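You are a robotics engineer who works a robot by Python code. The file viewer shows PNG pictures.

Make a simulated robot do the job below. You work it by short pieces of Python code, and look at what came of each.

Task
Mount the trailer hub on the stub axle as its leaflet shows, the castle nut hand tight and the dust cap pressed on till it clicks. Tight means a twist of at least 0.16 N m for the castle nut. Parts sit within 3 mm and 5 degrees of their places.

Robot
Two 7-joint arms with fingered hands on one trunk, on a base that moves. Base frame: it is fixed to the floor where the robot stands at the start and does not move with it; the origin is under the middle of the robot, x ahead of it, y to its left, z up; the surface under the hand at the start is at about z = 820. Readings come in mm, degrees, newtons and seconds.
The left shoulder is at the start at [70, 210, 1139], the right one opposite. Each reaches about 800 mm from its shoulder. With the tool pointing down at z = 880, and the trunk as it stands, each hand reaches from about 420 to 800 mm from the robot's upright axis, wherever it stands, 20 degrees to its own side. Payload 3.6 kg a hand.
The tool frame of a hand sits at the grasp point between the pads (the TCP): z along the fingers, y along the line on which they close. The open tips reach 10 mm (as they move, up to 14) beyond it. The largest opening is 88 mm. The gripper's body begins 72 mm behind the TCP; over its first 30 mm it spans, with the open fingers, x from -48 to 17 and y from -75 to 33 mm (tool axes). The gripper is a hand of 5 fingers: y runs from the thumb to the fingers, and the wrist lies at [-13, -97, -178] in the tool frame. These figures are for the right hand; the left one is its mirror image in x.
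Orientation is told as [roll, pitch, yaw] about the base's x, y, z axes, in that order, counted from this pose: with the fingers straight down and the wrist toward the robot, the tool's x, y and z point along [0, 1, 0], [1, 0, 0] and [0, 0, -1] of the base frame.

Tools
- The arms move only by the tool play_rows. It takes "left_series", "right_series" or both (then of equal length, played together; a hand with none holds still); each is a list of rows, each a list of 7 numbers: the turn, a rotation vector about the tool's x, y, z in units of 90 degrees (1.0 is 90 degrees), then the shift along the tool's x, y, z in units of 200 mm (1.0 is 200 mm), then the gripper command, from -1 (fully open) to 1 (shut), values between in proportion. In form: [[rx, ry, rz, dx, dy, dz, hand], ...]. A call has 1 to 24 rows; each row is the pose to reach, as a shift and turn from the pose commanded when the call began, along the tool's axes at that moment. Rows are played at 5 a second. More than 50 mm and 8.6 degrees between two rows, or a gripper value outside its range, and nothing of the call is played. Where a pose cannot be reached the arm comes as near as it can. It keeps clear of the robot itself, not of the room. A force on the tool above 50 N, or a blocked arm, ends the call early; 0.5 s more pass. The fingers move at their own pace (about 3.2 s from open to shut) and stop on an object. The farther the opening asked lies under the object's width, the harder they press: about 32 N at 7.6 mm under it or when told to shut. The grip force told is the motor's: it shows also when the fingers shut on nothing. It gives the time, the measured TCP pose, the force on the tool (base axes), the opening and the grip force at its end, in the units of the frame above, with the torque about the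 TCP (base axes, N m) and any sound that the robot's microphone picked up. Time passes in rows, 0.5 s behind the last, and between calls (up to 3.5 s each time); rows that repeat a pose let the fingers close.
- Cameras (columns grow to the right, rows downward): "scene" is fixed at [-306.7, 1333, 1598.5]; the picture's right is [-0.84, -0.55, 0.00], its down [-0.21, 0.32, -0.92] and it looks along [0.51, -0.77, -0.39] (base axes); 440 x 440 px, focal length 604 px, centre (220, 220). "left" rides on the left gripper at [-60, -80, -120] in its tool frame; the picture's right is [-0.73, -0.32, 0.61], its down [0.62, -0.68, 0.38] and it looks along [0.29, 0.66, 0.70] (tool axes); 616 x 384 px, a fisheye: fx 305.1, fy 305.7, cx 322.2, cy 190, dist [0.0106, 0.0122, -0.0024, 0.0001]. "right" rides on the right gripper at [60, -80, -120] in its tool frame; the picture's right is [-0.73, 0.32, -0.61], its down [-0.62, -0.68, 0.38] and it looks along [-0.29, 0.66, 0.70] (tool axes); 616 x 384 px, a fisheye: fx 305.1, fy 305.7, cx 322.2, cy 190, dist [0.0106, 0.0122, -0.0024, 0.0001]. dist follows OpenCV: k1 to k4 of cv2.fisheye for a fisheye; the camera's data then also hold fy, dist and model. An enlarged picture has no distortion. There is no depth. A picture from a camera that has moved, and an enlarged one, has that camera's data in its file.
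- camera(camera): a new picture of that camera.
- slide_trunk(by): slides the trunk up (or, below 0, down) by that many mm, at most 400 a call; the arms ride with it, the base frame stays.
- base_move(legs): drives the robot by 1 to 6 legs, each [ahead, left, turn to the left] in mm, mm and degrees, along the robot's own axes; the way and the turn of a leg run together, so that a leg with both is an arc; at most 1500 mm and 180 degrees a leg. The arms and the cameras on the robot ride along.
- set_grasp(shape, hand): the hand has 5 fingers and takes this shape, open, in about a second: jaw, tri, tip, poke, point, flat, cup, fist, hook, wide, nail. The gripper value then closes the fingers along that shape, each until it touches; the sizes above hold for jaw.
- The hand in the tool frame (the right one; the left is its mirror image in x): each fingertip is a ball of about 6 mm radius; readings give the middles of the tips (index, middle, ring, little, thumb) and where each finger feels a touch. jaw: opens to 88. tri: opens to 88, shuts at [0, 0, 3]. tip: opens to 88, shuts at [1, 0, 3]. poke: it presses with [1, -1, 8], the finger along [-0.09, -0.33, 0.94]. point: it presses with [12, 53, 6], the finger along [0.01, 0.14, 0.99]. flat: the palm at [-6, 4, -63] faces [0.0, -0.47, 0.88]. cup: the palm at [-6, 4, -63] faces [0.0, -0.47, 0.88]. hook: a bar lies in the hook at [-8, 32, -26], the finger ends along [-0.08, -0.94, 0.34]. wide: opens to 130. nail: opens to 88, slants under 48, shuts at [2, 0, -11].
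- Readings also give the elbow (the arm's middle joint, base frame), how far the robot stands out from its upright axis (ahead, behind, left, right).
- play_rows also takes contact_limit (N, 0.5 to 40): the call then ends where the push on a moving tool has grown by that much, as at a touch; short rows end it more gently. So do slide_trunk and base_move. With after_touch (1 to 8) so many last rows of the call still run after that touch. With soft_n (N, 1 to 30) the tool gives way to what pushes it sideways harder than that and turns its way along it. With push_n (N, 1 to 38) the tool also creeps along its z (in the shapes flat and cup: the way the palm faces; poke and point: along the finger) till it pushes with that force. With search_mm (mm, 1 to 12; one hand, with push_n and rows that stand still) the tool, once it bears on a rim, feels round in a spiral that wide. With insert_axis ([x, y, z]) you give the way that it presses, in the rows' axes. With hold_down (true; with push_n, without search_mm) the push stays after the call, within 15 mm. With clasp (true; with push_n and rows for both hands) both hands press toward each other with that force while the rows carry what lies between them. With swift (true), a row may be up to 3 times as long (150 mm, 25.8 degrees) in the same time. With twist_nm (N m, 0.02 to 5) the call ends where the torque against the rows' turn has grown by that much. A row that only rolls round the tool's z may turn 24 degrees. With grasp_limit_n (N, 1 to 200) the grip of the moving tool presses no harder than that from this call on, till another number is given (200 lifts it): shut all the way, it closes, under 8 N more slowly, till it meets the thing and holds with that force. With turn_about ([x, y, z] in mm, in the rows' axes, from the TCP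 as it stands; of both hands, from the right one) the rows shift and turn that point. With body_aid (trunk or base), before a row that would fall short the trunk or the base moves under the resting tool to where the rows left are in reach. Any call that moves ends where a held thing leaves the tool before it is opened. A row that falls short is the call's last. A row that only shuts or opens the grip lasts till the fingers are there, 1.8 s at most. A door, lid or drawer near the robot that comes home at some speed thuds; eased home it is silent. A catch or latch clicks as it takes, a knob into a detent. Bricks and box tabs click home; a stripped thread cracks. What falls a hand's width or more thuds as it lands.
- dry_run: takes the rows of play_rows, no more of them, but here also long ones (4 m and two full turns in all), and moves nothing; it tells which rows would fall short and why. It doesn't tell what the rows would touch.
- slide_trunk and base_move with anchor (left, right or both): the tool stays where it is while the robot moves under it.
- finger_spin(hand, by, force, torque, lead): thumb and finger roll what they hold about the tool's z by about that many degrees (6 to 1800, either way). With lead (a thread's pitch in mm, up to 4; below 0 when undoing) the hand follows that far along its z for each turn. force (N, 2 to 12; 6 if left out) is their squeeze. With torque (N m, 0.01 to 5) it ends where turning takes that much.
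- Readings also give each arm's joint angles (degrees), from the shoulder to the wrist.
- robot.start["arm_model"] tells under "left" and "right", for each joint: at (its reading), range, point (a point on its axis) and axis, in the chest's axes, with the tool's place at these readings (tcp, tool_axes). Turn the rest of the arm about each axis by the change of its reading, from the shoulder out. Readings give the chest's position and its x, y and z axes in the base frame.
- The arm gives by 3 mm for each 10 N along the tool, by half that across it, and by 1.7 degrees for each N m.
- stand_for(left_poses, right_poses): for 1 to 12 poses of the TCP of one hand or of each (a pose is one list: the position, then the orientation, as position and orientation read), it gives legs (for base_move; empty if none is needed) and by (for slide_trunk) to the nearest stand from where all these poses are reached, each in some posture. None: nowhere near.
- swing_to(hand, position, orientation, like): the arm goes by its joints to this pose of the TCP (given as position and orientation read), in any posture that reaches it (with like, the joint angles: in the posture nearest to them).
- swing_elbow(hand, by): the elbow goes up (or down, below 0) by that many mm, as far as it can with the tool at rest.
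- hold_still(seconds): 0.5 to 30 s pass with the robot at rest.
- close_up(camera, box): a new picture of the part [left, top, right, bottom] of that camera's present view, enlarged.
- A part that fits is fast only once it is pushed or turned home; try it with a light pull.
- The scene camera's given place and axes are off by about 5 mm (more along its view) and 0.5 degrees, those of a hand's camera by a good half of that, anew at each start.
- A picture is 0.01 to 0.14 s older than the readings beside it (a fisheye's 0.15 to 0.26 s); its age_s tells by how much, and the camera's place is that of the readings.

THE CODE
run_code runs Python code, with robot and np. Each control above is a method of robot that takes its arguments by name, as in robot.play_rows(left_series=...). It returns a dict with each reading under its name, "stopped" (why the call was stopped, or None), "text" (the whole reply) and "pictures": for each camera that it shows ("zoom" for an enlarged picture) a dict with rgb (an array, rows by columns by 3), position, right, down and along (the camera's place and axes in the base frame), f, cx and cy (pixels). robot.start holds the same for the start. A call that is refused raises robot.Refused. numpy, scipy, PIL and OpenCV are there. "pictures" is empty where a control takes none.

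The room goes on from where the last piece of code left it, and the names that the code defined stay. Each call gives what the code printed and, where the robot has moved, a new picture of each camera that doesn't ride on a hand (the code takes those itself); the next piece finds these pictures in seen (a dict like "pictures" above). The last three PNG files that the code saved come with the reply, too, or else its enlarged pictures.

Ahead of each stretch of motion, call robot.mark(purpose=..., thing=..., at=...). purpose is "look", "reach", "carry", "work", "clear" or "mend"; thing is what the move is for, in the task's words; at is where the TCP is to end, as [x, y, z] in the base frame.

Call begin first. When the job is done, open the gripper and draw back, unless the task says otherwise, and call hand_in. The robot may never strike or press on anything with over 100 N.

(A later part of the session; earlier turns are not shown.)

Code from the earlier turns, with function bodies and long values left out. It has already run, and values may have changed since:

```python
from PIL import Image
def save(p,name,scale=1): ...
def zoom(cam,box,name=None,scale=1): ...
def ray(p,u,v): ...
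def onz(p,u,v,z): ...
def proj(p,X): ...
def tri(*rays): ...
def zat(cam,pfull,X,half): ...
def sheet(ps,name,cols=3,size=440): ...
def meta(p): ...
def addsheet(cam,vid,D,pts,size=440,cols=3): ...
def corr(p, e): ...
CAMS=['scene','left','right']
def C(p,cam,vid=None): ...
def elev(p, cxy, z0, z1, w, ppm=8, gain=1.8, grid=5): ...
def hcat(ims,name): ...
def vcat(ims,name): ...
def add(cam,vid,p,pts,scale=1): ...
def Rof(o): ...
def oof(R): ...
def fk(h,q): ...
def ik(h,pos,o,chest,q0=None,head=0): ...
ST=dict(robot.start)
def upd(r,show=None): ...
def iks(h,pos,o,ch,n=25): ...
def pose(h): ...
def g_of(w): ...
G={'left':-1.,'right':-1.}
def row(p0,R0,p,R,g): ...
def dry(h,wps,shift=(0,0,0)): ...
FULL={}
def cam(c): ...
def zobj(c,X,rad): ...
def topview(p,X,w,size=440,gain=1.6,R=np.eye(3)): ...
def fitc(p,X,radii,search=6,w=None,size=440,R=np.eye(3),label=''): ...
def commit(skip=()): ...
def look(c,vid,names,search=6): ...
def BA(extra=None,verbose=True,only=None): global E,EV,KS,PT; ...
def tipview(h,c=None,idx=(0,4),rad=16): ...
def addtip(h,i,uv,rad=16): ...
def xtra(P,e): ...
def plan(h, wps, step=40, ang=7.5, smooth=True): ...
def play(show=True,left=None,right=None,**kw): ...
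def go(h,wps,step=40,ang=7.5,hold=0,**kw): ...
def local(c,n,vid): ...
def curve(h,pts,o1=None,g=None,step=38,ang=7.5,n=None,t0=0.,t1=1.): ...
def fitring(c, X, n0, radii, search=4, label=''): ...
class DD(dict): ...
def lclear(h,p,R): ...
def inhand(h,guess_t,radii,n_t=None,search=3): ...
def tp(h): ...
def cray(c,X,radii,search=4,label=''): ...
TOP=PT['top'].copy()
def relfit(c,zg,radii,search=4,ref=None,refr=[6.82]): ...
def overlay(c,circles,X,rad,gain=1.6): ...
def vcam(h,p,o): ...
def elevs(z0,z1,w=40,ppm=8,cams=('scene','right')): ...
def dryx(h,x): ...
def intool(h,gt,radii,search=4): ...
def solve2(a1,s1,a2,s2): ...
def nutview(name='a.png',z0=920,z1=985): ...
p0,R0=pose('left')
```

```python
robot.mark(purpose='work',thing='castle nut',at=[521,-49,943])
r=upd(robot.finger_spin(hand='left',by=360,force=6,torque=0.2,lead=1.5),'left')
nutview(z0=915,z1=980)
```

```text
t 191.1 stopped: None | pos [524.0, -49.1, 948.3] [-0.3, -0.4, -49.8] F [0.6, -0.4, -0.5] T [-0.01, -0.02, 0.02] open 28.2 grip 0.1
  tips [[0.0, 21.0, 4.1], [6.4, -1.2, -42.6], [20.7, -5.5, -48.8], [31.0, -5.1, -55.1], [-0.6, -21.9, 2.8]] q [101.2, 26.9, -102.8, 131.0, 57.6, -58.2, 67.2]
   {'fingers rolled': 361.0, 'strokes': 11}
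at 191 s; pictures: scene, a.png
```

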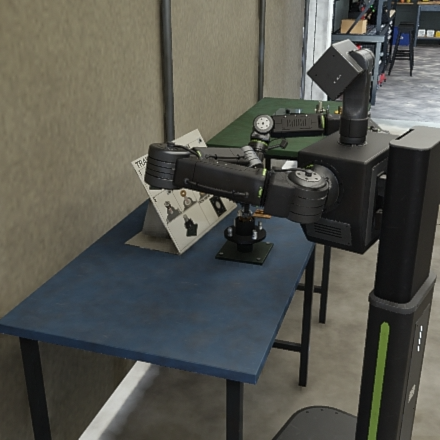

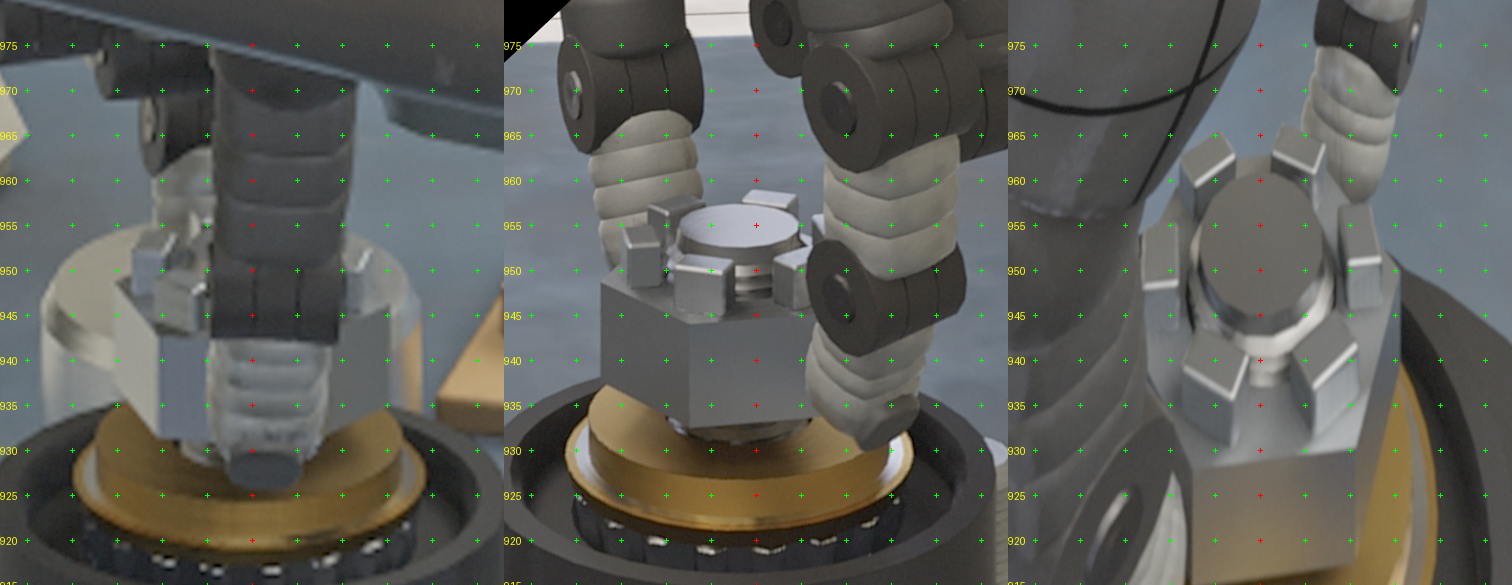

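```python
r=upd(robot.finger_spin(hand='left',by=960,force=6,torque=0.22,lead=1.7),'left'); print(r['text'][-500:])
nutview(z0=915,z1=980)
```

```text
t 263.5 stopped: None | pos [534.5, -64.5, 943.8] [0.3, -0.8, -112.5] F [0.3, -0.3, 0.2] T [-0.02, -0.02, 0.02] open 49.5 grip 0.0
  tips [[-0.1, 30.6, 2.6], [7.6, -2.5, -40.3], [20.9, -5.9, -47.5], [30.3, -6.9, -52.6], [0.5, -32.7, 2.1]] q [99.7, 23.5, -103.8, 106.5, 120.6, -47.0, -42.8]
   {'left_mean force': [1.36, -0.26, 0.26], 'right_mean force': [0.02, 0.06, 0.03], 'fingers rolled': 960.0, 'strokes': 24}
ngertips: [[7.2, 38.2, 2.6], [-6.6, 37.4, 3.4], [-21.0, -5.9, -46.7], [-30.3, -6.7, -51.5], [-0.3, -38.7, 3.1]]
right_joint angles: [88.6, 64.2, -91.6, 96.9, 124.6, -74.3, -73.6]
right_elbow: [372.6, -476.1, 1132.5]
trunk travel left (down, up): [-673.0, 267.0]
robot x, y, heading: [149.0, -0.1, -0.4]
stands out: [544.0, 267.0, 368.0, 540.0]
chest position: [152.0, -2.0, 1136.8]
chest axes: [[1.0, -0.0091, -0.0028], [0.0091, 1.0, 0.0013], [0.0028, -0.0013, 1.0]]
fingers rolled: 960.0
strokes: 24
at 263 s; pictures: scene, a.png
```

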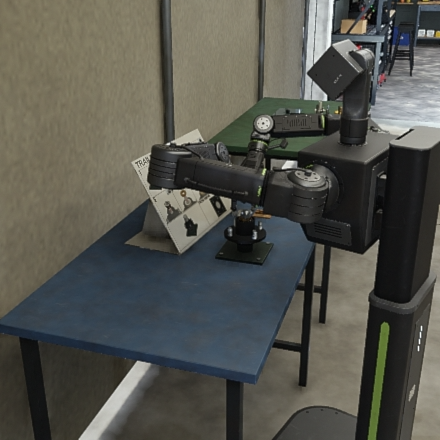

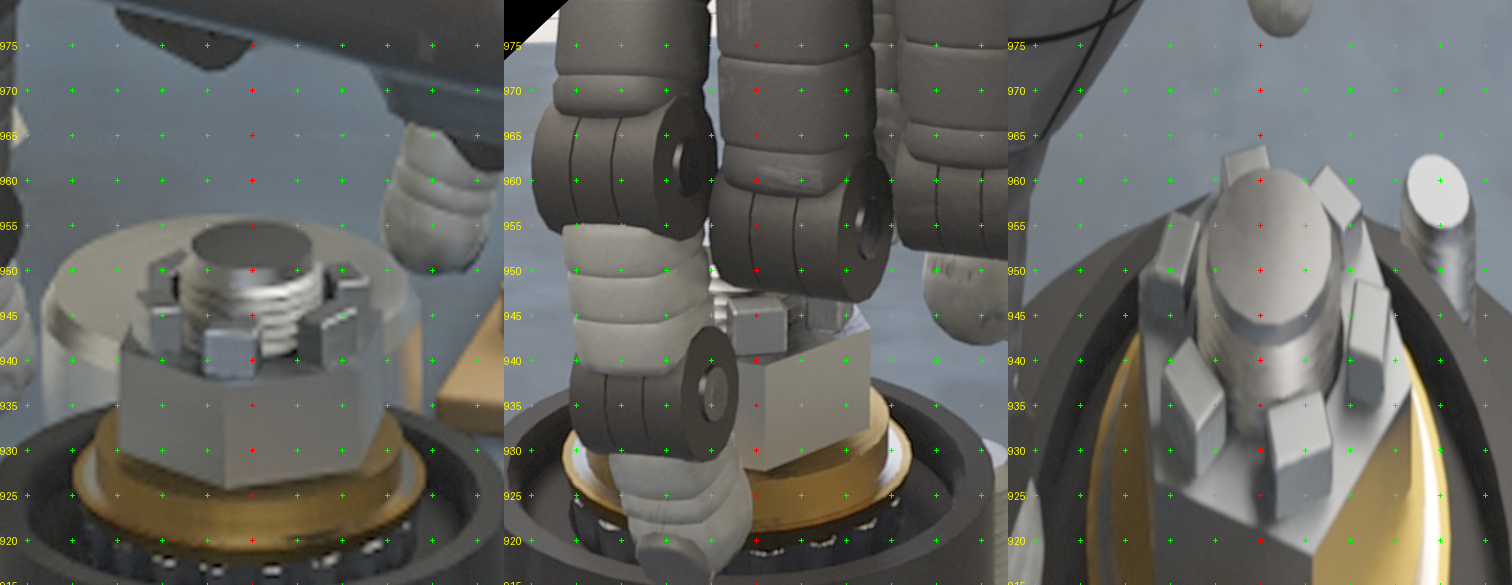

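```python
def nutpose(show='b.png'):
    cam('left'); pc,Rc=tp('left'); X,n,im=fitring('left',np.array([522.3,-49.2,953.5]),[0,0,1],[6.85],5)
    z=C(zobj('left',X+[0,0,-8],32),'left'); tv=topview(z,X+[0,0,-9.8],22,616); hcat([Image.fromarray(im),Image.fromarray(tv)],show); print('tip in tool',(Rc.T@(X-pc)).round(2),'delta',(X-pc).round(2)); return X-pc
dX=nutpose(); cam('scene'); save(FULL['left'],'c.png',2)
hcat([elev(C(zobj('scene',TOP+[0,0,-15],28),'scene'),TOP[:2],915,960,24,ppm=16),elevs(830,970,w=70,ppm=5.5,cams=('scene',))[0]],'a.png');
```

```text
left centre [521.36 -50.19 952.7 ] tilt x,y deg [-0.3 -0.6]
tip in tool [-17.29  -7.41  -9.17] delta [-13.12  13.62   8.96]
at 263 s; pictures: b.png, c.png, a.png
```

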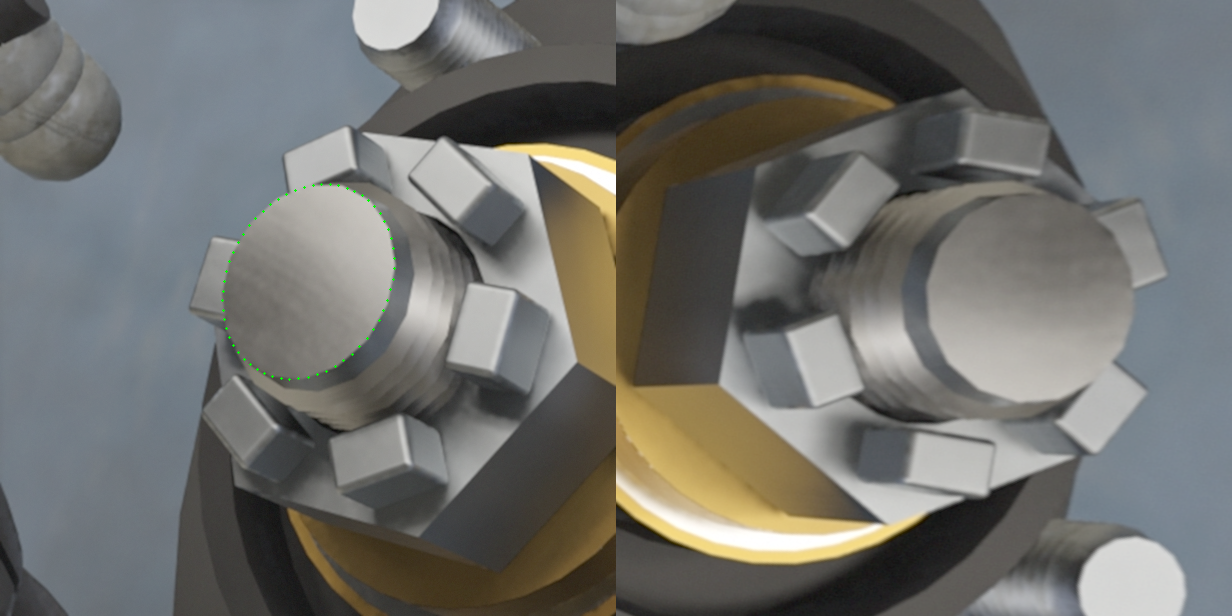

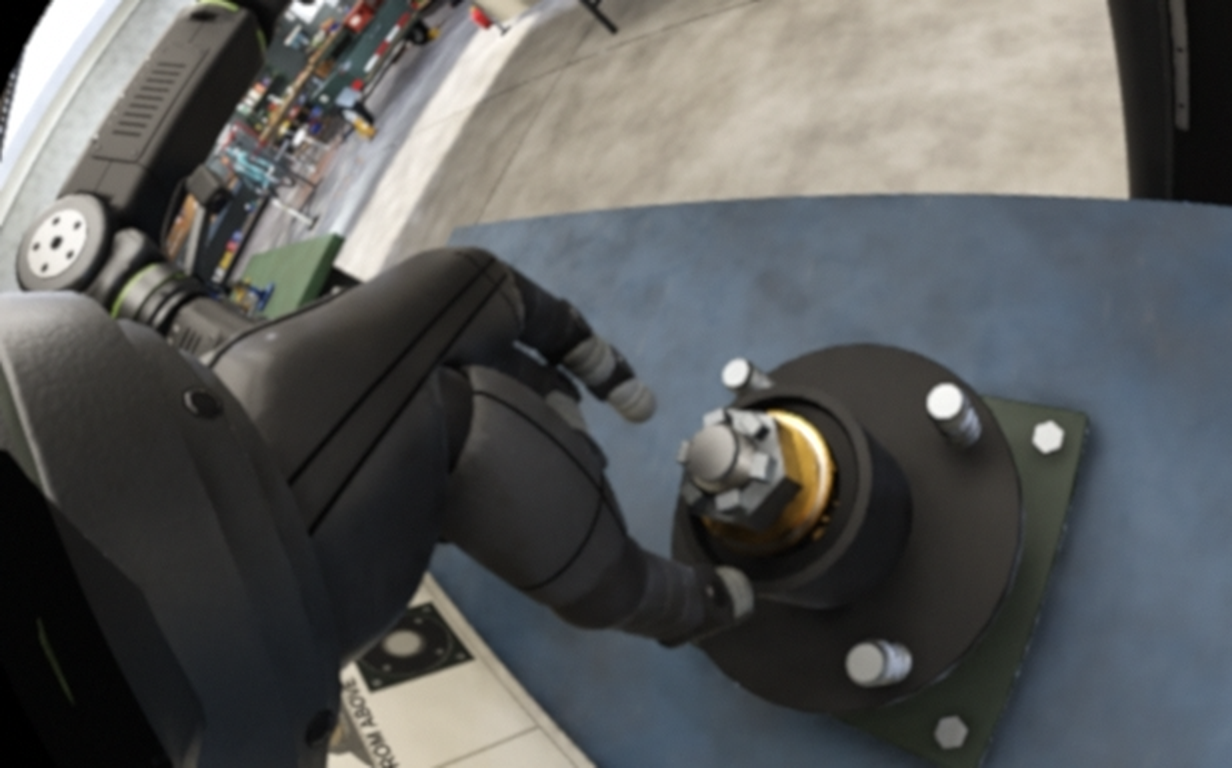

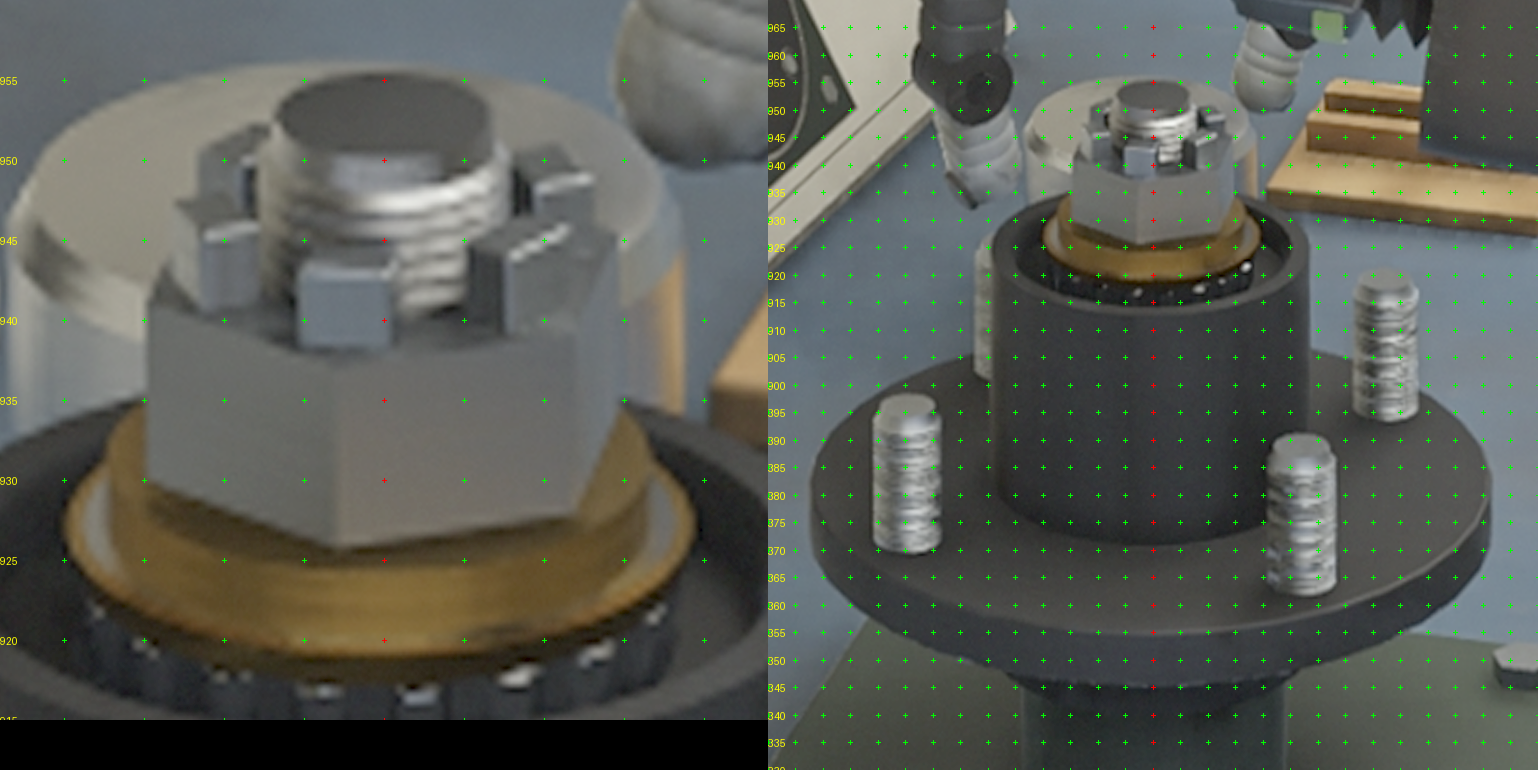

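```python
G['left']=g_of(49.5); p0,R0=pose('left'); Rg=Rof([0,0,-40.2]); A=p0+dX
robot.mark(purpose='reach',thing='castle nut',at=[float(x) for x in A-[0,0,10.3]])
Rm=Rof([0,0,-104]); x=plan('left',[(A-Rm@[0,-1,-9.3],Rm,None,6),(A-Rg@[0,-1,-10.0],Rg,None)])
dry('left',[list(A-[0,0,10])+[0,0,y] for y in(-104,-40,-100,-160)])
r=play(left=x+[x[-1]]*3)
dX=nutpose(); nutview(z0=915,z1=980)
```

```text
every row is in reach
left fingertips at the last pose, as now bent (base frame): [[492.0, -61.0, 940.0], [527.0, -56.0, 983.0], [534.0, -68.0, 990.0], [538.0, -76.0, 995.0], [553.0, -39.0, 941.0]]
t 266.7 stopped: None | pos [523.4, -51.3, 943.1] [-0.2, -0.1, -40.3] F [0.1, -0.5, -0.2] T [0.01, -0.01, -0.02] open 48.8 grip 0.0
  tips [[-0.1, 30.6, 2.6], [7.6, -2.5, -40.3], [20.9, -5.9, -47.5], [30.3, -6.9, -52.6], [0.1, -31.9, 2.2]] q [114.4, 19.2, -114.5, 131.4, 55.5, -54.4, 88.3]
   {'left_mean force': [0.08, 0.23, -0.06], 'right_mean force': [0.05, 0.16, -0.58], "left joints allow a turn about the tool's z of": [30.0, -100.0]}
 left centre [521.65 -50.14 953.84] tilt x,y deg [1.1 0.1]
tip in tool [  0.35  -2.51 -10.1 ] delta [-1.68  1.91 10.09]
at 267 s; pictures: scene, b.png, a.png
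```

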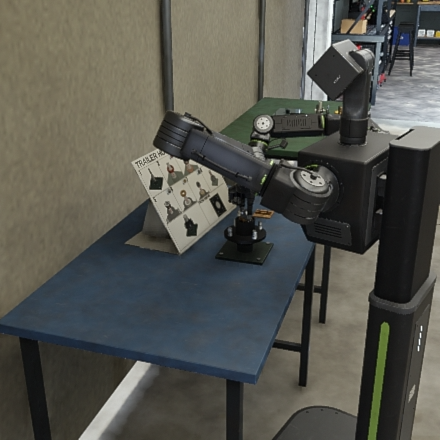

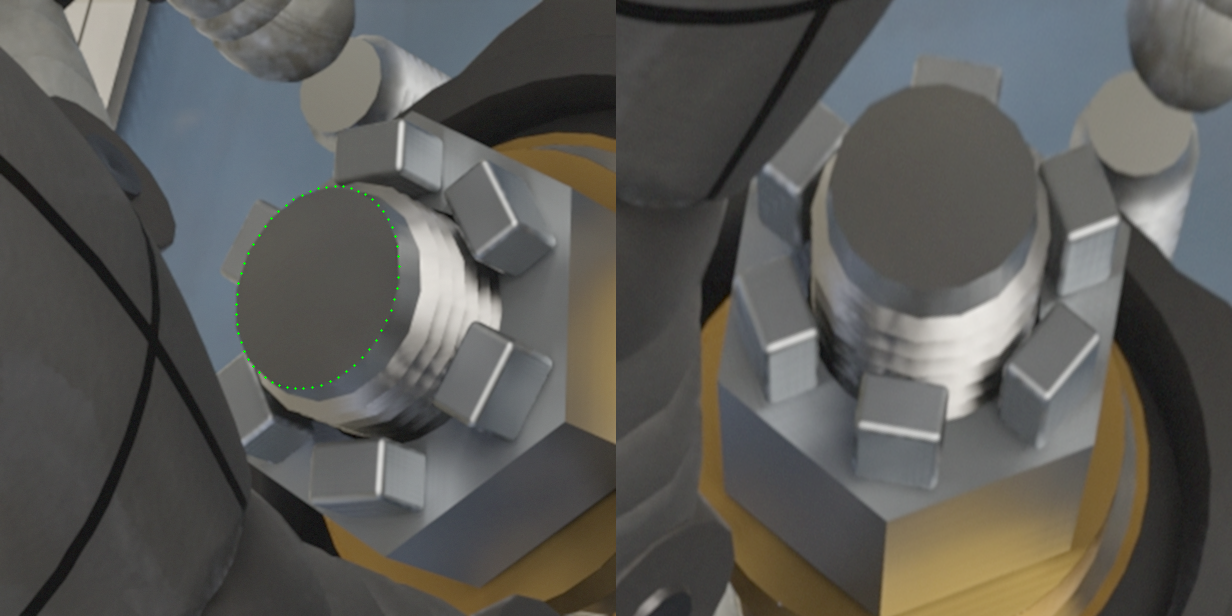

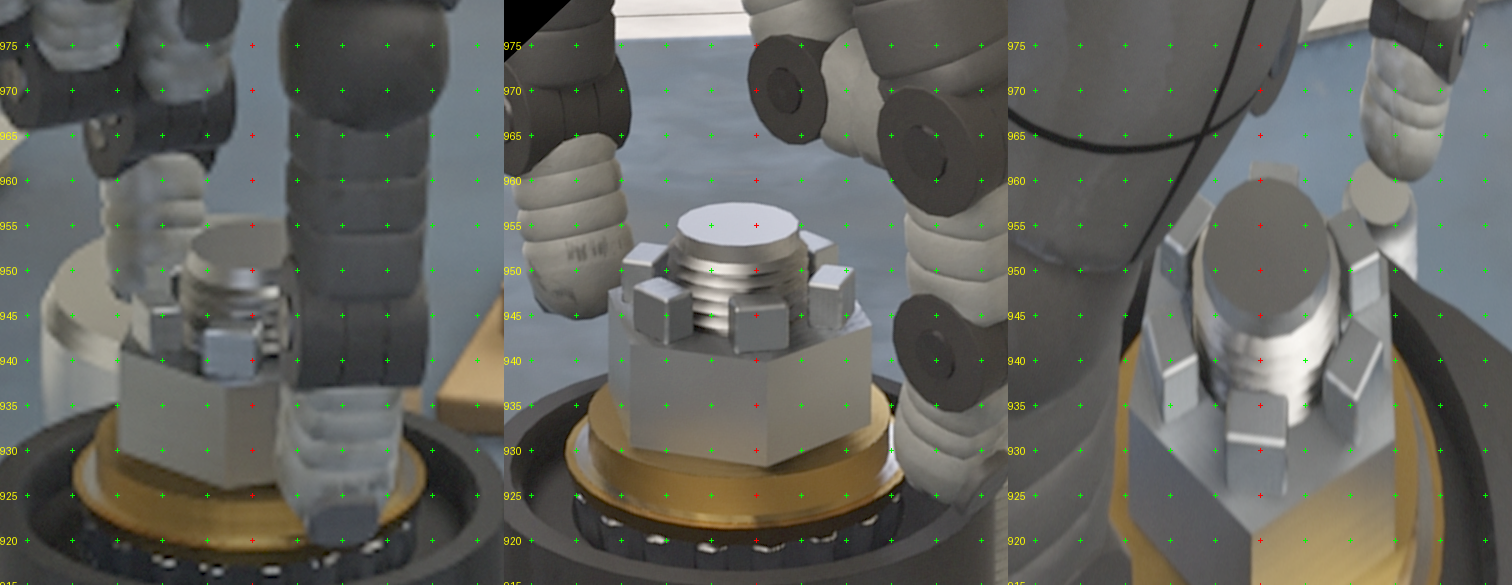

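```python
robot.mark(purpose='work',thing='castle nut',at=[522,-50,943])
p0,R0=pose('left'); r=play(left=[(p0+R0@[0.7,-0.9,0.2],R0,1.)]*3,grasp_limit_n=24)
def twist(total,stepdeg,lim,about=(0,-1,0),hold=0):
    n=int(round(total/stepdeg)); rows=[[0,0,stepdeg*(i+1)/90,0,0,1.5*stepdeg*(i+1)/360/200,1.] for i in range(n)]; rows+=[rows[-1]]*hold
    t=robot.dry_run(left_series=rows)['text']; print(t.split('\n')[0])
    if t.startswith('every'): return upd(robot.play_rows(left_series=rows,twist_nm=lim,turn_about=list(about)),'left')
r=twist(120,5,0.22)
nutview(z0=915,z1=980); dX=nutpose()
```

```text
t 267.9 stopped: None | pos [522.8, -49.6, 943.1] [-0.1, 0.0, -40.4] F [-0.1, 0.5, -0.4] T [-0.02, 0.02, 0.0] open 25.1 grip 3.5
  tips [[0.2, 16.8, 3.5], [7.6, -2.5, -40.3], [20.9, -5.9, -47.5], [30.3, -6.9, -52.6], [0.4, -21.0, 2.5]] q [114.4, 19.5, -114.6, 131.6, 55.4, -54.3, 88.2]
   {'left_mean force': [-0.11, -0.17, -0.27], 'left_touch': [[-0.1, 11.4, 4.3], None, None, None, [0.5, -14.6, 3.3]], 'right_mean force': [0.1, -0.19, -0.16], "left joints allow a turn about the tool's z of": [30.0, -100.0]}
every row is in reach
t 269.6 stopped: stopped in row 5 (left hand): the torque grew by the amount asked; the commanded pose is now the measured one | pos [524.4, -49.2, 942.7] [0.2, 0.1, -60.5] F [0.9, 2.1, -0.1] T [-0.02, -0.02, 0.23] open 19.4 grip 23.8
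  tips [[0.6, 14.8, 3.4], [7.4, -2.2, -48.8], [21.3, -5.5, -54.0], [31.0, -4.4, -58.2], [-6.2, -18.1, 2.3]] q [117.4, 22.4, -119.5, 128.6, 61.9, -36.0, 63.3]
   {'left_touch': [[-1.1, 12.8, 2.9], None, None, None, [-5.6, -15.5, 2.1]], "left joints allow a turn about the tool's z of": [10.0, -120.0], 'stopped in row 5 (left hand)': 'the torque grew by the amount asked; the commanded pose is now the measured one'}
 left centre [517.56 -49.42 955.86] tilt x,y deg [-2.4  0.6]
tip in tool [ -4.71  -4.15 -12.85] delta [-6.16  1.29 12.84]
at 270 s; pictures: scene, a.png, b.png
```

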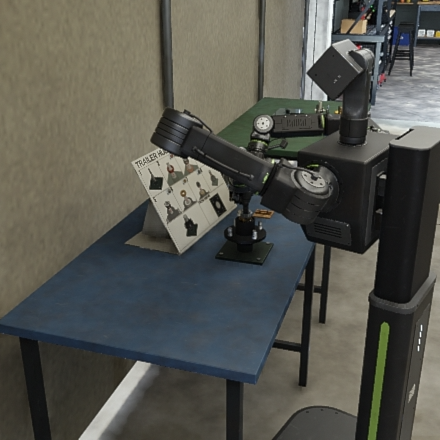

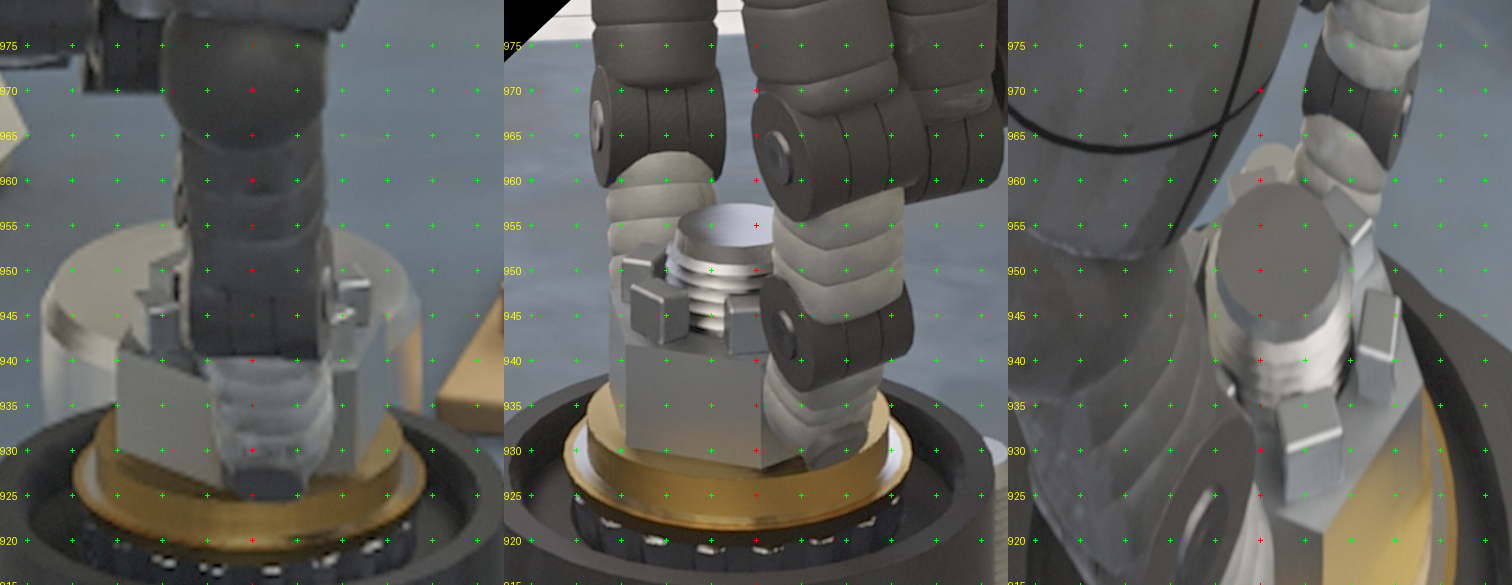

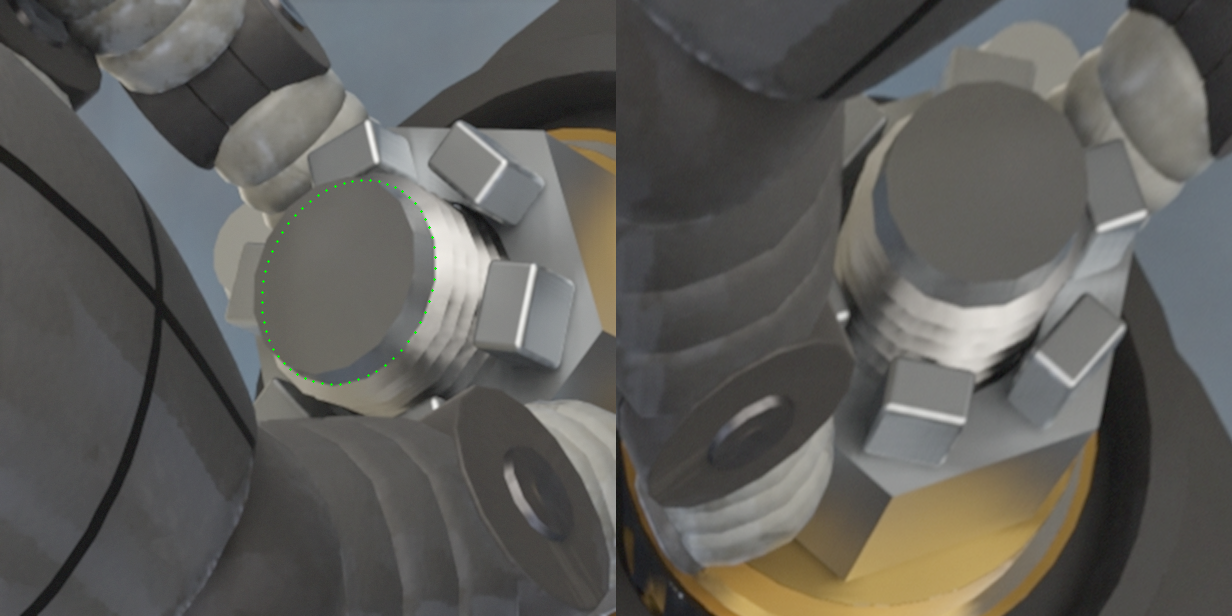

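```python
r=twist(5,1,0.07,about=(-2,-1.5,0),hold=3)
Ts=[ST['left_wrist_torque'][2]]
for i in range(2): r=upd(robot.hold_still(seconds=0.5)); Ts.append(r['left_wrist_torque'][2])
print(Ts)
nutview(z0=915,z1=980)
```

```text
every row is in reach
t 270.7 stopped: stopped in row 3 (left hand): the torque grew by the amount asked; the commanded pose is now the measured one | pos [524.0, -49.5, 942.6] [0.0, 0.2, -61.3] F [-0.9, 0.7, 0.8] T [0.05, 0.0, 0.31] open 18.9 grip 24.1
  tips [[0.6, 14.8, 3.4], [7.4, -2.2, -48.8], [21.4, -4.3, -54.8], [30.4, -4.8, -58.8], [-5.1, -19.0, 1.8]] q [117.6, 22.3, -119.8, 128.2, 63.0, -35.3, 61.9]
   {'left_touch': [[-1.1, 12.9, 2.8], None, None, None, [-4.3, -14.8, 1.8]], "left joints allow a turn about the tool's z of": [10.0, -120.0], 'stopped in row 3 (left hand)': 'the torque grew by the amount asked; the commanded pose is now the measured one'}
[0.31, 0.32, 0.32]
at 272 s; pictures: scene, a.png
```

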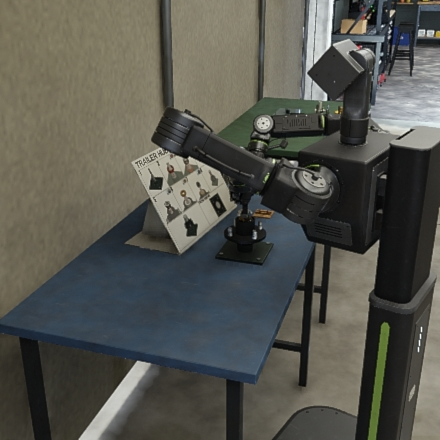

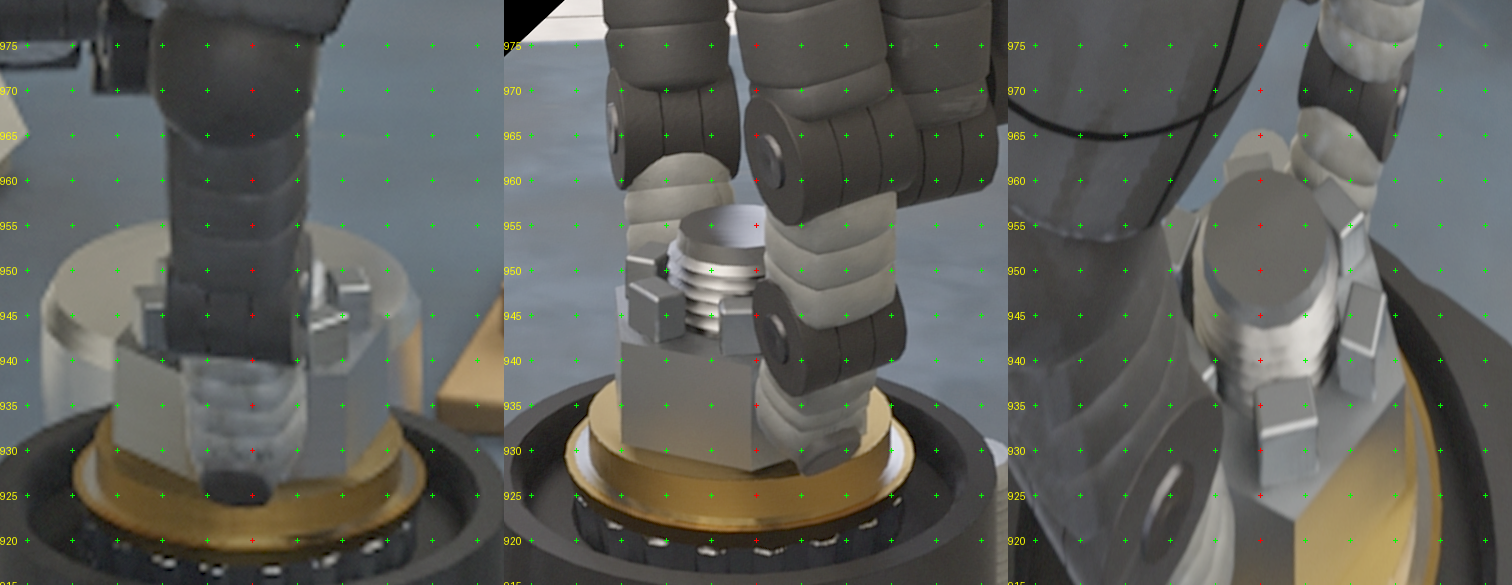

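```python
p0,R0=pose('left'); G['left']=1.; parkL=[555,135,1020]
robot.mark(purpose='clear',thing='castle nut',at=parkL)
r=play(left=[(p0,R0,g_of(52))]*2)
p0,R0=pose('left'); Rcap=Rof([0,-0.5,95])
xl=curve('left',[p0+[0,0,18],p0+[0,0,36],[540,40,1005],parkL],[0,0,-62],n=12,t0=.2)
xr=curve('right',[[635,-244,910],[639,-242,890]],Rcap,g=g_of(68),n=12)
print(proj(vcam('left',parkL,[0,0,-62]),[TOP+[0,0,dz] for dz in(50,0,-30)]).round(0).tolist())
if ST['left_opening']>40 and dryx('left',xl) and dryx('right',xr):
    robot.mark(purpose='reach',thing='dust cap',at=[639,-242,849])
    r=play(left=xl+[xl[-1]]*5,right=xr+[xr[-1]]*5)
    cam('right'); pc,Rc=tp('right'); f=intool('right',Rc.T@(PT['cap']+[-2,2,2]-pc),[22.5],7); Image.fromarray(f[2]).save('b.png')
    cam('left'); cam('scene'); hcat(elevs(905,965,w=35,ppm=10,cams=('scene','left')),'a.png')
```

```text
t 274.0 stopped: None | pos [523.4, -49.9, 942.5] [-0.1, 0.4, -61.4] F [0.3, -0.6, 0.4] T [0.02, -0.03, -0.01] open 52.5 grip 0.0
  tips [[-0.4, 32.0, 2.8], [7.2, -2.8, -39.8], [20.8, -6.6, -47.6], [31.3, -7.2, -52.4], [0.6, -32.9, 3.2]] q [117.6, 22.2, -119.8, 128.1, 63.1, -35.2, 61.7]
   {'left_mean force': [-0.8, 0.16, 0.45], 'right_mean force': [0.05, -0.1, -0.21], "left joints allow a turn about the tool's z of": [10.0, -120.0]}
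[[383.0, 26.0], [409.0, 64.0], [421.0, 84.0]]
every row is in reach
every row is in reach
t 278.2 stopped: None | pos [555.7, 135.9, 1019.5] [0.3, -0.4, -62.4] F [-0.1, -0.4, 0.6] T [0.01, 0.02, 0.03] open 52.5 grip 0.1
  tips [[-0.4, 32.0, 2.8], [7.2, -2.8, -39.8], [20.7, -5.6, -45.4], [31.3, -7.2, -52.4], [0.6, -32.9, 3.2]] q [129.0, 63.4, -121.3, 130.5, 105.3, -45.4, -0.4]
   {'left_mean force': [0.13, -0.1, -0.13], 'right_mean force': [0.06, -0.09, 0.09], "left joints allow a turn about the tool's z of": [90.0, -170.0], "right joints allow a turn about the tool's z of": [200.0, -40.0]}
t 278.2 stopped: None | pos [639.2, -239.6, 889.4] [0.0, -0.6, 95.1] F [-0.3, 0.2, 0.8] T [0.04, -0.04, 0.0] open 69.5 grip 0.0
  tips [[7.3, 39.8, 3.2], [-6.8, 40.0, 3.9], [-21.0, -5.9, -46.7], [-30.3, -6.7, -51.5], [-0.6, -41.2, 3.6]] q [82.7, 58.8, -92.5, 90.0, 122.4, -67.3, -74.3]
   {'left_mean force': [0.13, -0.1, -0.13], 'right_mean force': [0.06, -0.09, 0.09], "left joints allow a turn about the tool's z of": [90.0, -170.0], "right joints allow a turn about the tool's z of": [200.0, -40.0]}
 right centre [ 639.59 -239.58  857.92] tilt x,y deg [-0.2 -0. ]
   in tool [ 0.06 -0.1  30.72]
at 278 s; pictures: scene, b.png, a.png
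```

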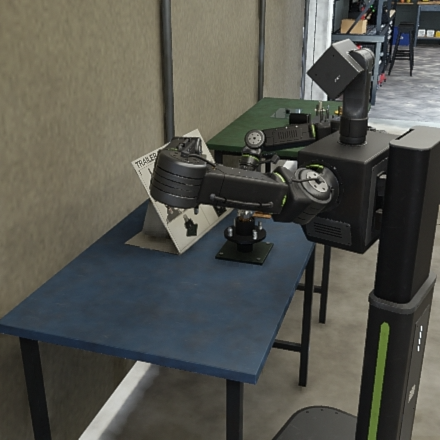

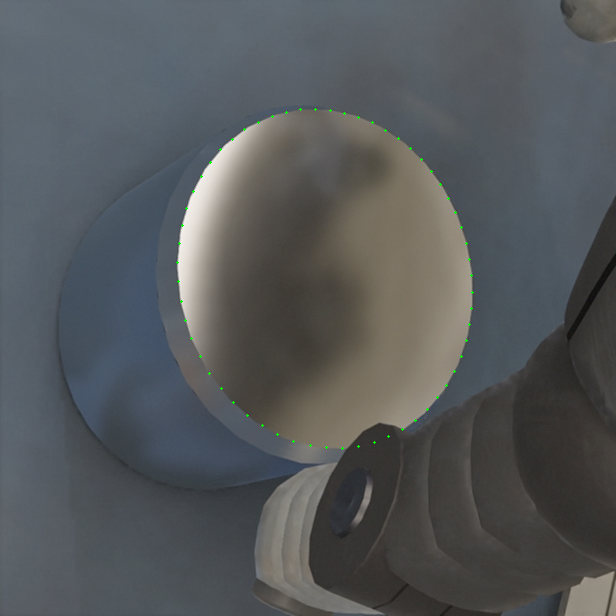

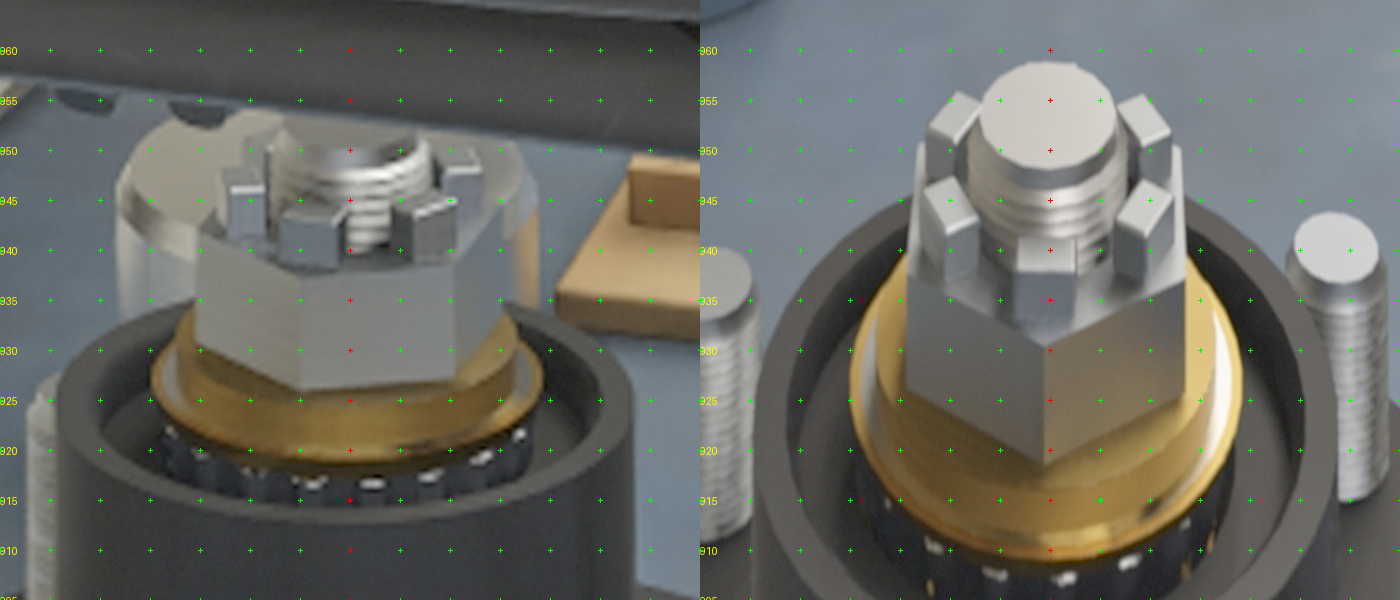

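```python
p0,R0=pose('right'); t=p0+R0@[0.3,0.3,41]
r=go('right',[(t,None,None,5)],contact_limit=4)
p0,R0=pose('right'); r=play(right=[(p0,R0,1.)]*4,grasp_limit_n=24)
f=intool('right',np.array([0,-1,-10.]),[22.5],5)
robot.mark(purpose='carry',thing='dust cap',at=[520,-48,952])
p0,R0=pose('right'); r=go('right',[(p0+[0,0,16],None,None,8)],hold=1)
f2=intool('right',f[0],[22.5],4); sheet([f[2],f2[2]],'a.png',cols=2,size=600)
```

```text
t 280.4 stopped: None | pos [638.3, -240.9, 849.5] [0.0, -0.6, 95.1] F [0.8, -0.5, -0.2] T [0.0, -0.04, 0.03] open 69.5 grip 0.1
  tips [[7.3, 39.8, 3.2], [-6.8, 40.0, 3.9], [-21.0, -5.9, -46.7], [-30.3, -6.7, -51.5], [-0.6, -41.2, 3.6]] q [77.8, 57.5, -92.6, 87.7, 121.4, -64.1, -77.6]
   {"right joints allow a turn about the tool's z of": [210.0, -50.0]}
t 282.9 stopped: None | pos [638.2, -240.9, 849.3] [0.0, -0.6, 95.1] F [-0.9, 0.4, -0.1] T [-0.02, 0.0, 0.0] open 34.1 grip 23.9
  tips [[8.1, 23.5, 3.6], [-7.5, 25.1, 3.1], [-21.9, -5.9, -53.1], [-29.6, -5.6, -58.0], [0.1, -27.7, 3.3]] q [77.8, 57.5, -92.6, 87.7, 121.4, -64.1, -77.6]
   {'left_mean force': [0.21, -0.08, 0.04], 'right_mean force': [0.16, 0.27, -0.21], 'right_touch': [[7.4, 20.8, 2.7], [-5.5, 21.9, 2.7], None, None, [0.5, -24.1, 3.6]], "right joints allow a turn about the tool's z of": [210.0, -50.0]}
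 right centre [ 638.64 -240.46  857.71] tilt x,y deg [-0.3 -0.2]
   in tool [-0.19  1.13 -9.78]
t 284.1 stopped: None | pos [638.6, -240.9, 864.7] [0.0, -0.6, 95.1] F [-0.1, 0.7, 0.1] T [-0.02, -0.01, 0.0] open 33.8 grip 24.6
  tips [[8.1, 23.5, 3.6], [-7.5, 25.1, 3.1], [-21.2, -5.3, -54.9], [-31.6, -5.0, -58.8], [0.1, -27.7, 3.3]] q [79.9, 58.3, -93.0, 88.8, 121.9, -65.1, -76.6]
   {'right_touch': [[7.2, 21.4, 3.2], [-6.3, 21.8, 3.4], None, None, [-0.2, -24.5, 3.3]], "right joints allow a turn about the tool's z of": [210.0, -50.0]}
 right centre [ 638.92 -240.41  873.4 ] tilt x,y deg [-0.6 -0.2]
   in tool [-0.15  1.01 -9.92]
at 284 s; pictures: scene, a.png
```

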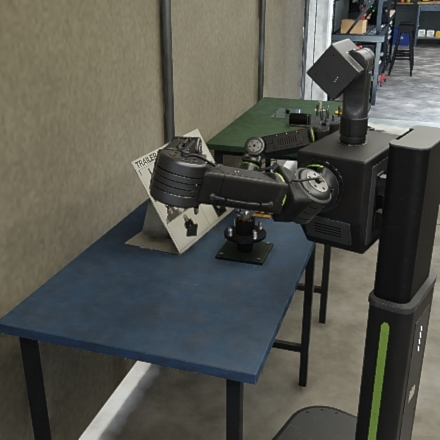

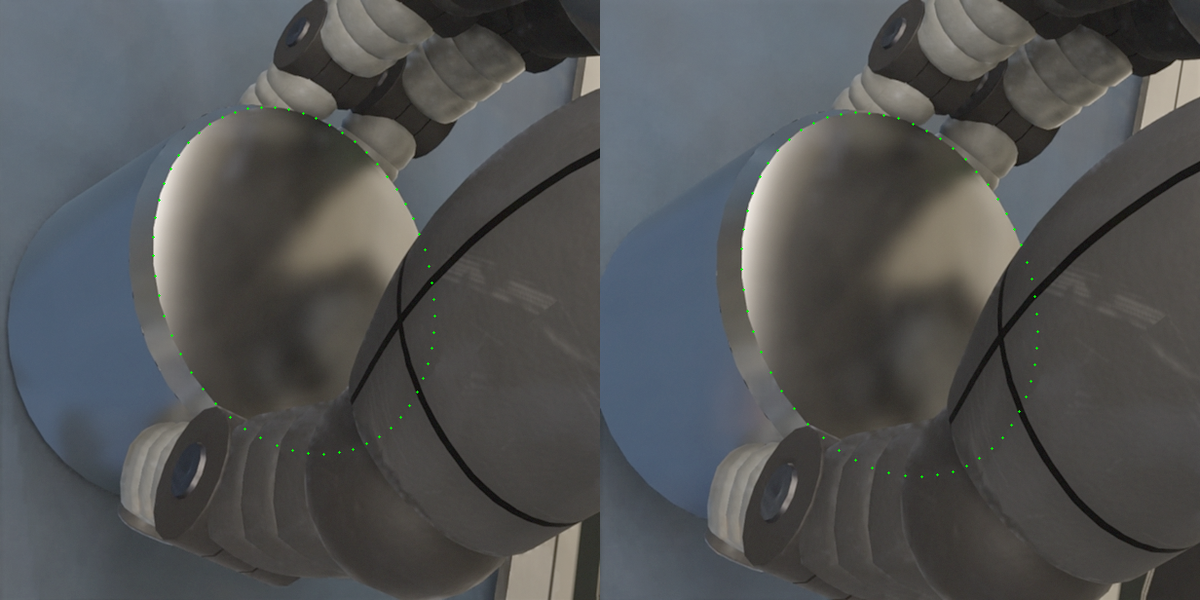

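```python
Ra=Rof([0.2,-0.6,85]); x=curve('right',[[620,-225,920],[565,-140,986],[521,-48.4,991]],Ra,step=20)
if dryx('right',x):
    r=play(right=x+[x[-1]]*6)
    cam('left'); cam('scene'); f3=intool('right',f2[0],[22.5],4); hcat(elevs(895,1010,w=36,ppm=7,cams=('scene','left','right')),'a.png')
    for c in CAMS: d=TOP-FULL[c]['position']; print(c,np.degrees(np.arctan2(d[1],d[0])))
```

```text
every row is in reach
t 288.8 stopped: None | pos [521.6, -47.9, 990.7] [-0.1, -0.4, 85.0] F [0.0, 0.4, -0.9] T [0.0, 0.02, 0.01] open 33.7 grip 24.2
  tips [[8.1, 23.5, 3.6], [-8.1, 24.4, 2.8], [-21.3, -4.0, -54.9], [-31.6, -5.0, -58.8], [0.1, -27.7, 3.3]] q [100.3, 49.1, -94.8, 128.2, 102.3, -51.1, -8.8]
   {'left_mean force': [-0.24, -0.1, 0.03], 'right_mean force': [0.01, 0.28, -0.41], 'right_touch': [[6.3, 21.8, 2.3], [-7.0, 22.5, 3.0], None, None, [-0.4, -25.1, 2.9]], "right joints allow a turn about the tool's z of": [200.0, -100.0]}
 right centre [521.36 -46.7  999.46] tilt x,y deg [ 0.7 -0.6]
   in tool [-0.53  1.41 -9.23]
scene -59.051478880002264
left -76.05681585628079
right 46.766559082441766
at 289 s; pictures: scene, a.png
```

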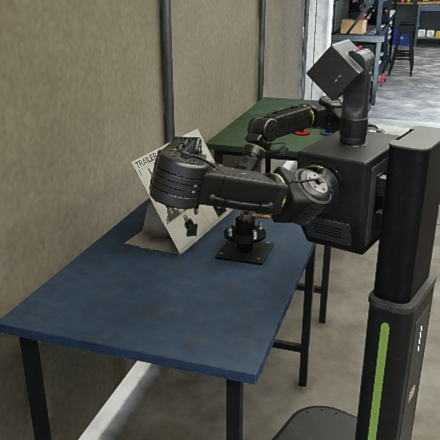

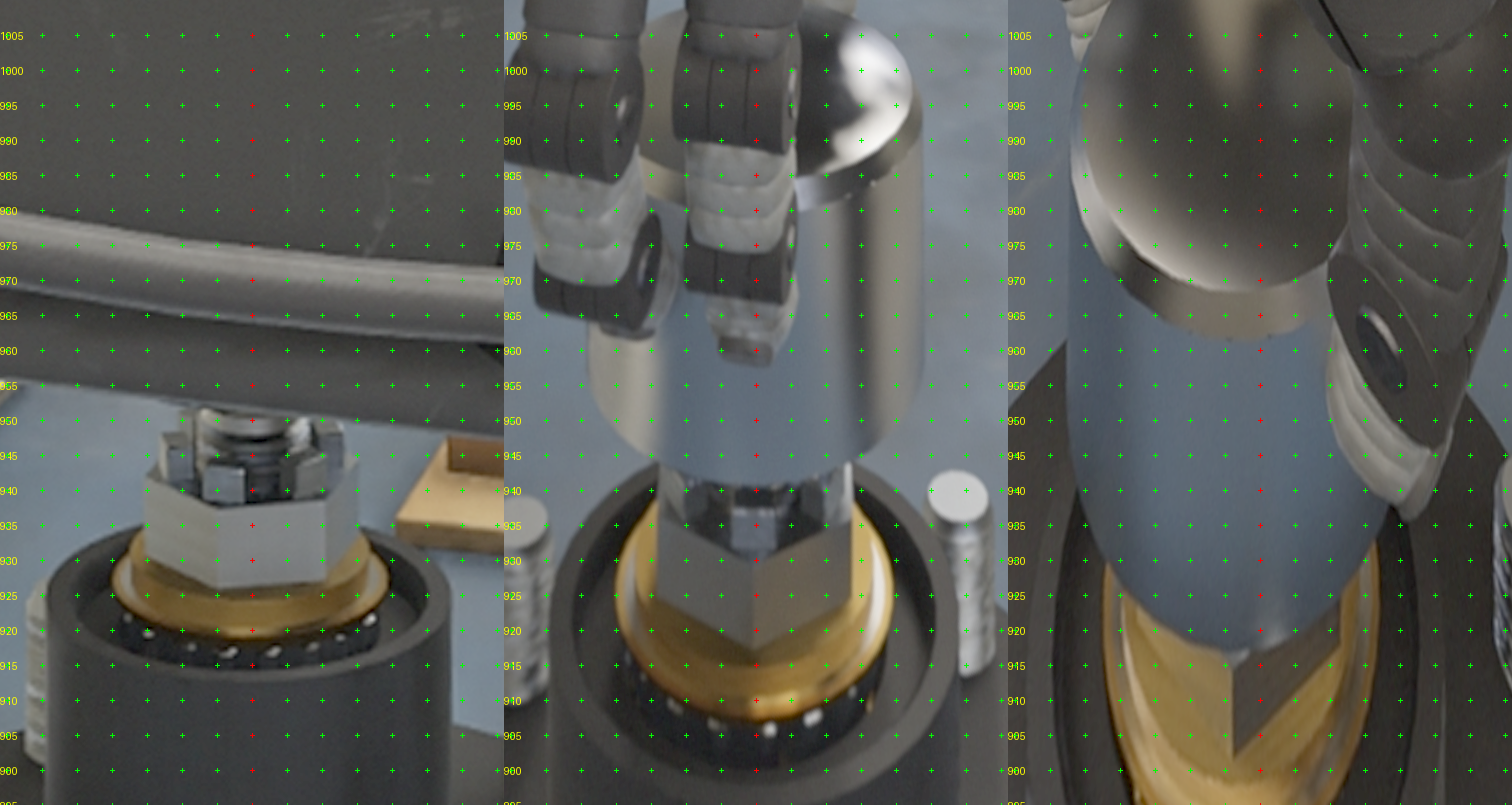

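```python
p0,R0=pose('right'); r=go('right',[(p0+[0.3,0.2,-31],None,None,3.5)],contact_limit=3,hold=3)
def capview(name='a.png'):
    cam('left'); cam('scene'); cam('right'); hcat(elevs(890,980,w=34,ppm=7.5,cams=('scene','left','right')),name)
capview()
```

```text
t 291.4 stopped: None | pos [522.7, -47.2, 960.8] [-0.1, -0.4, 85.0] F [0.4, 0.2, 0.0] T [-0.02, -0.01, -0.02] open 33.7 grip 24.0
  tips [[5.6, 23.8, 2.8], [-6.7, 25.0, 2.3], [-21.3, -4.0, -54.9], [-31.6, -5.0, -58.8], [0.1, -27.7, 3.3]] q [96.7, 48.9, -97.1, 128.2, 97.3, -48.5, -8.8]
   {'left_mean force': [0.28, 0.07, 0.26], 'right_mean force': [0.2, 0.05, -0.75], 'right_touch': [[5.5, 21.1, 3.4], [-5.2, 21.3, 3.3], None, None, [0.2, -24.5, 3.4]], "right joints allow a turn about the tool's z of": [200.0, -140.0]}
at 291 s; pictures: scene, a.png
```

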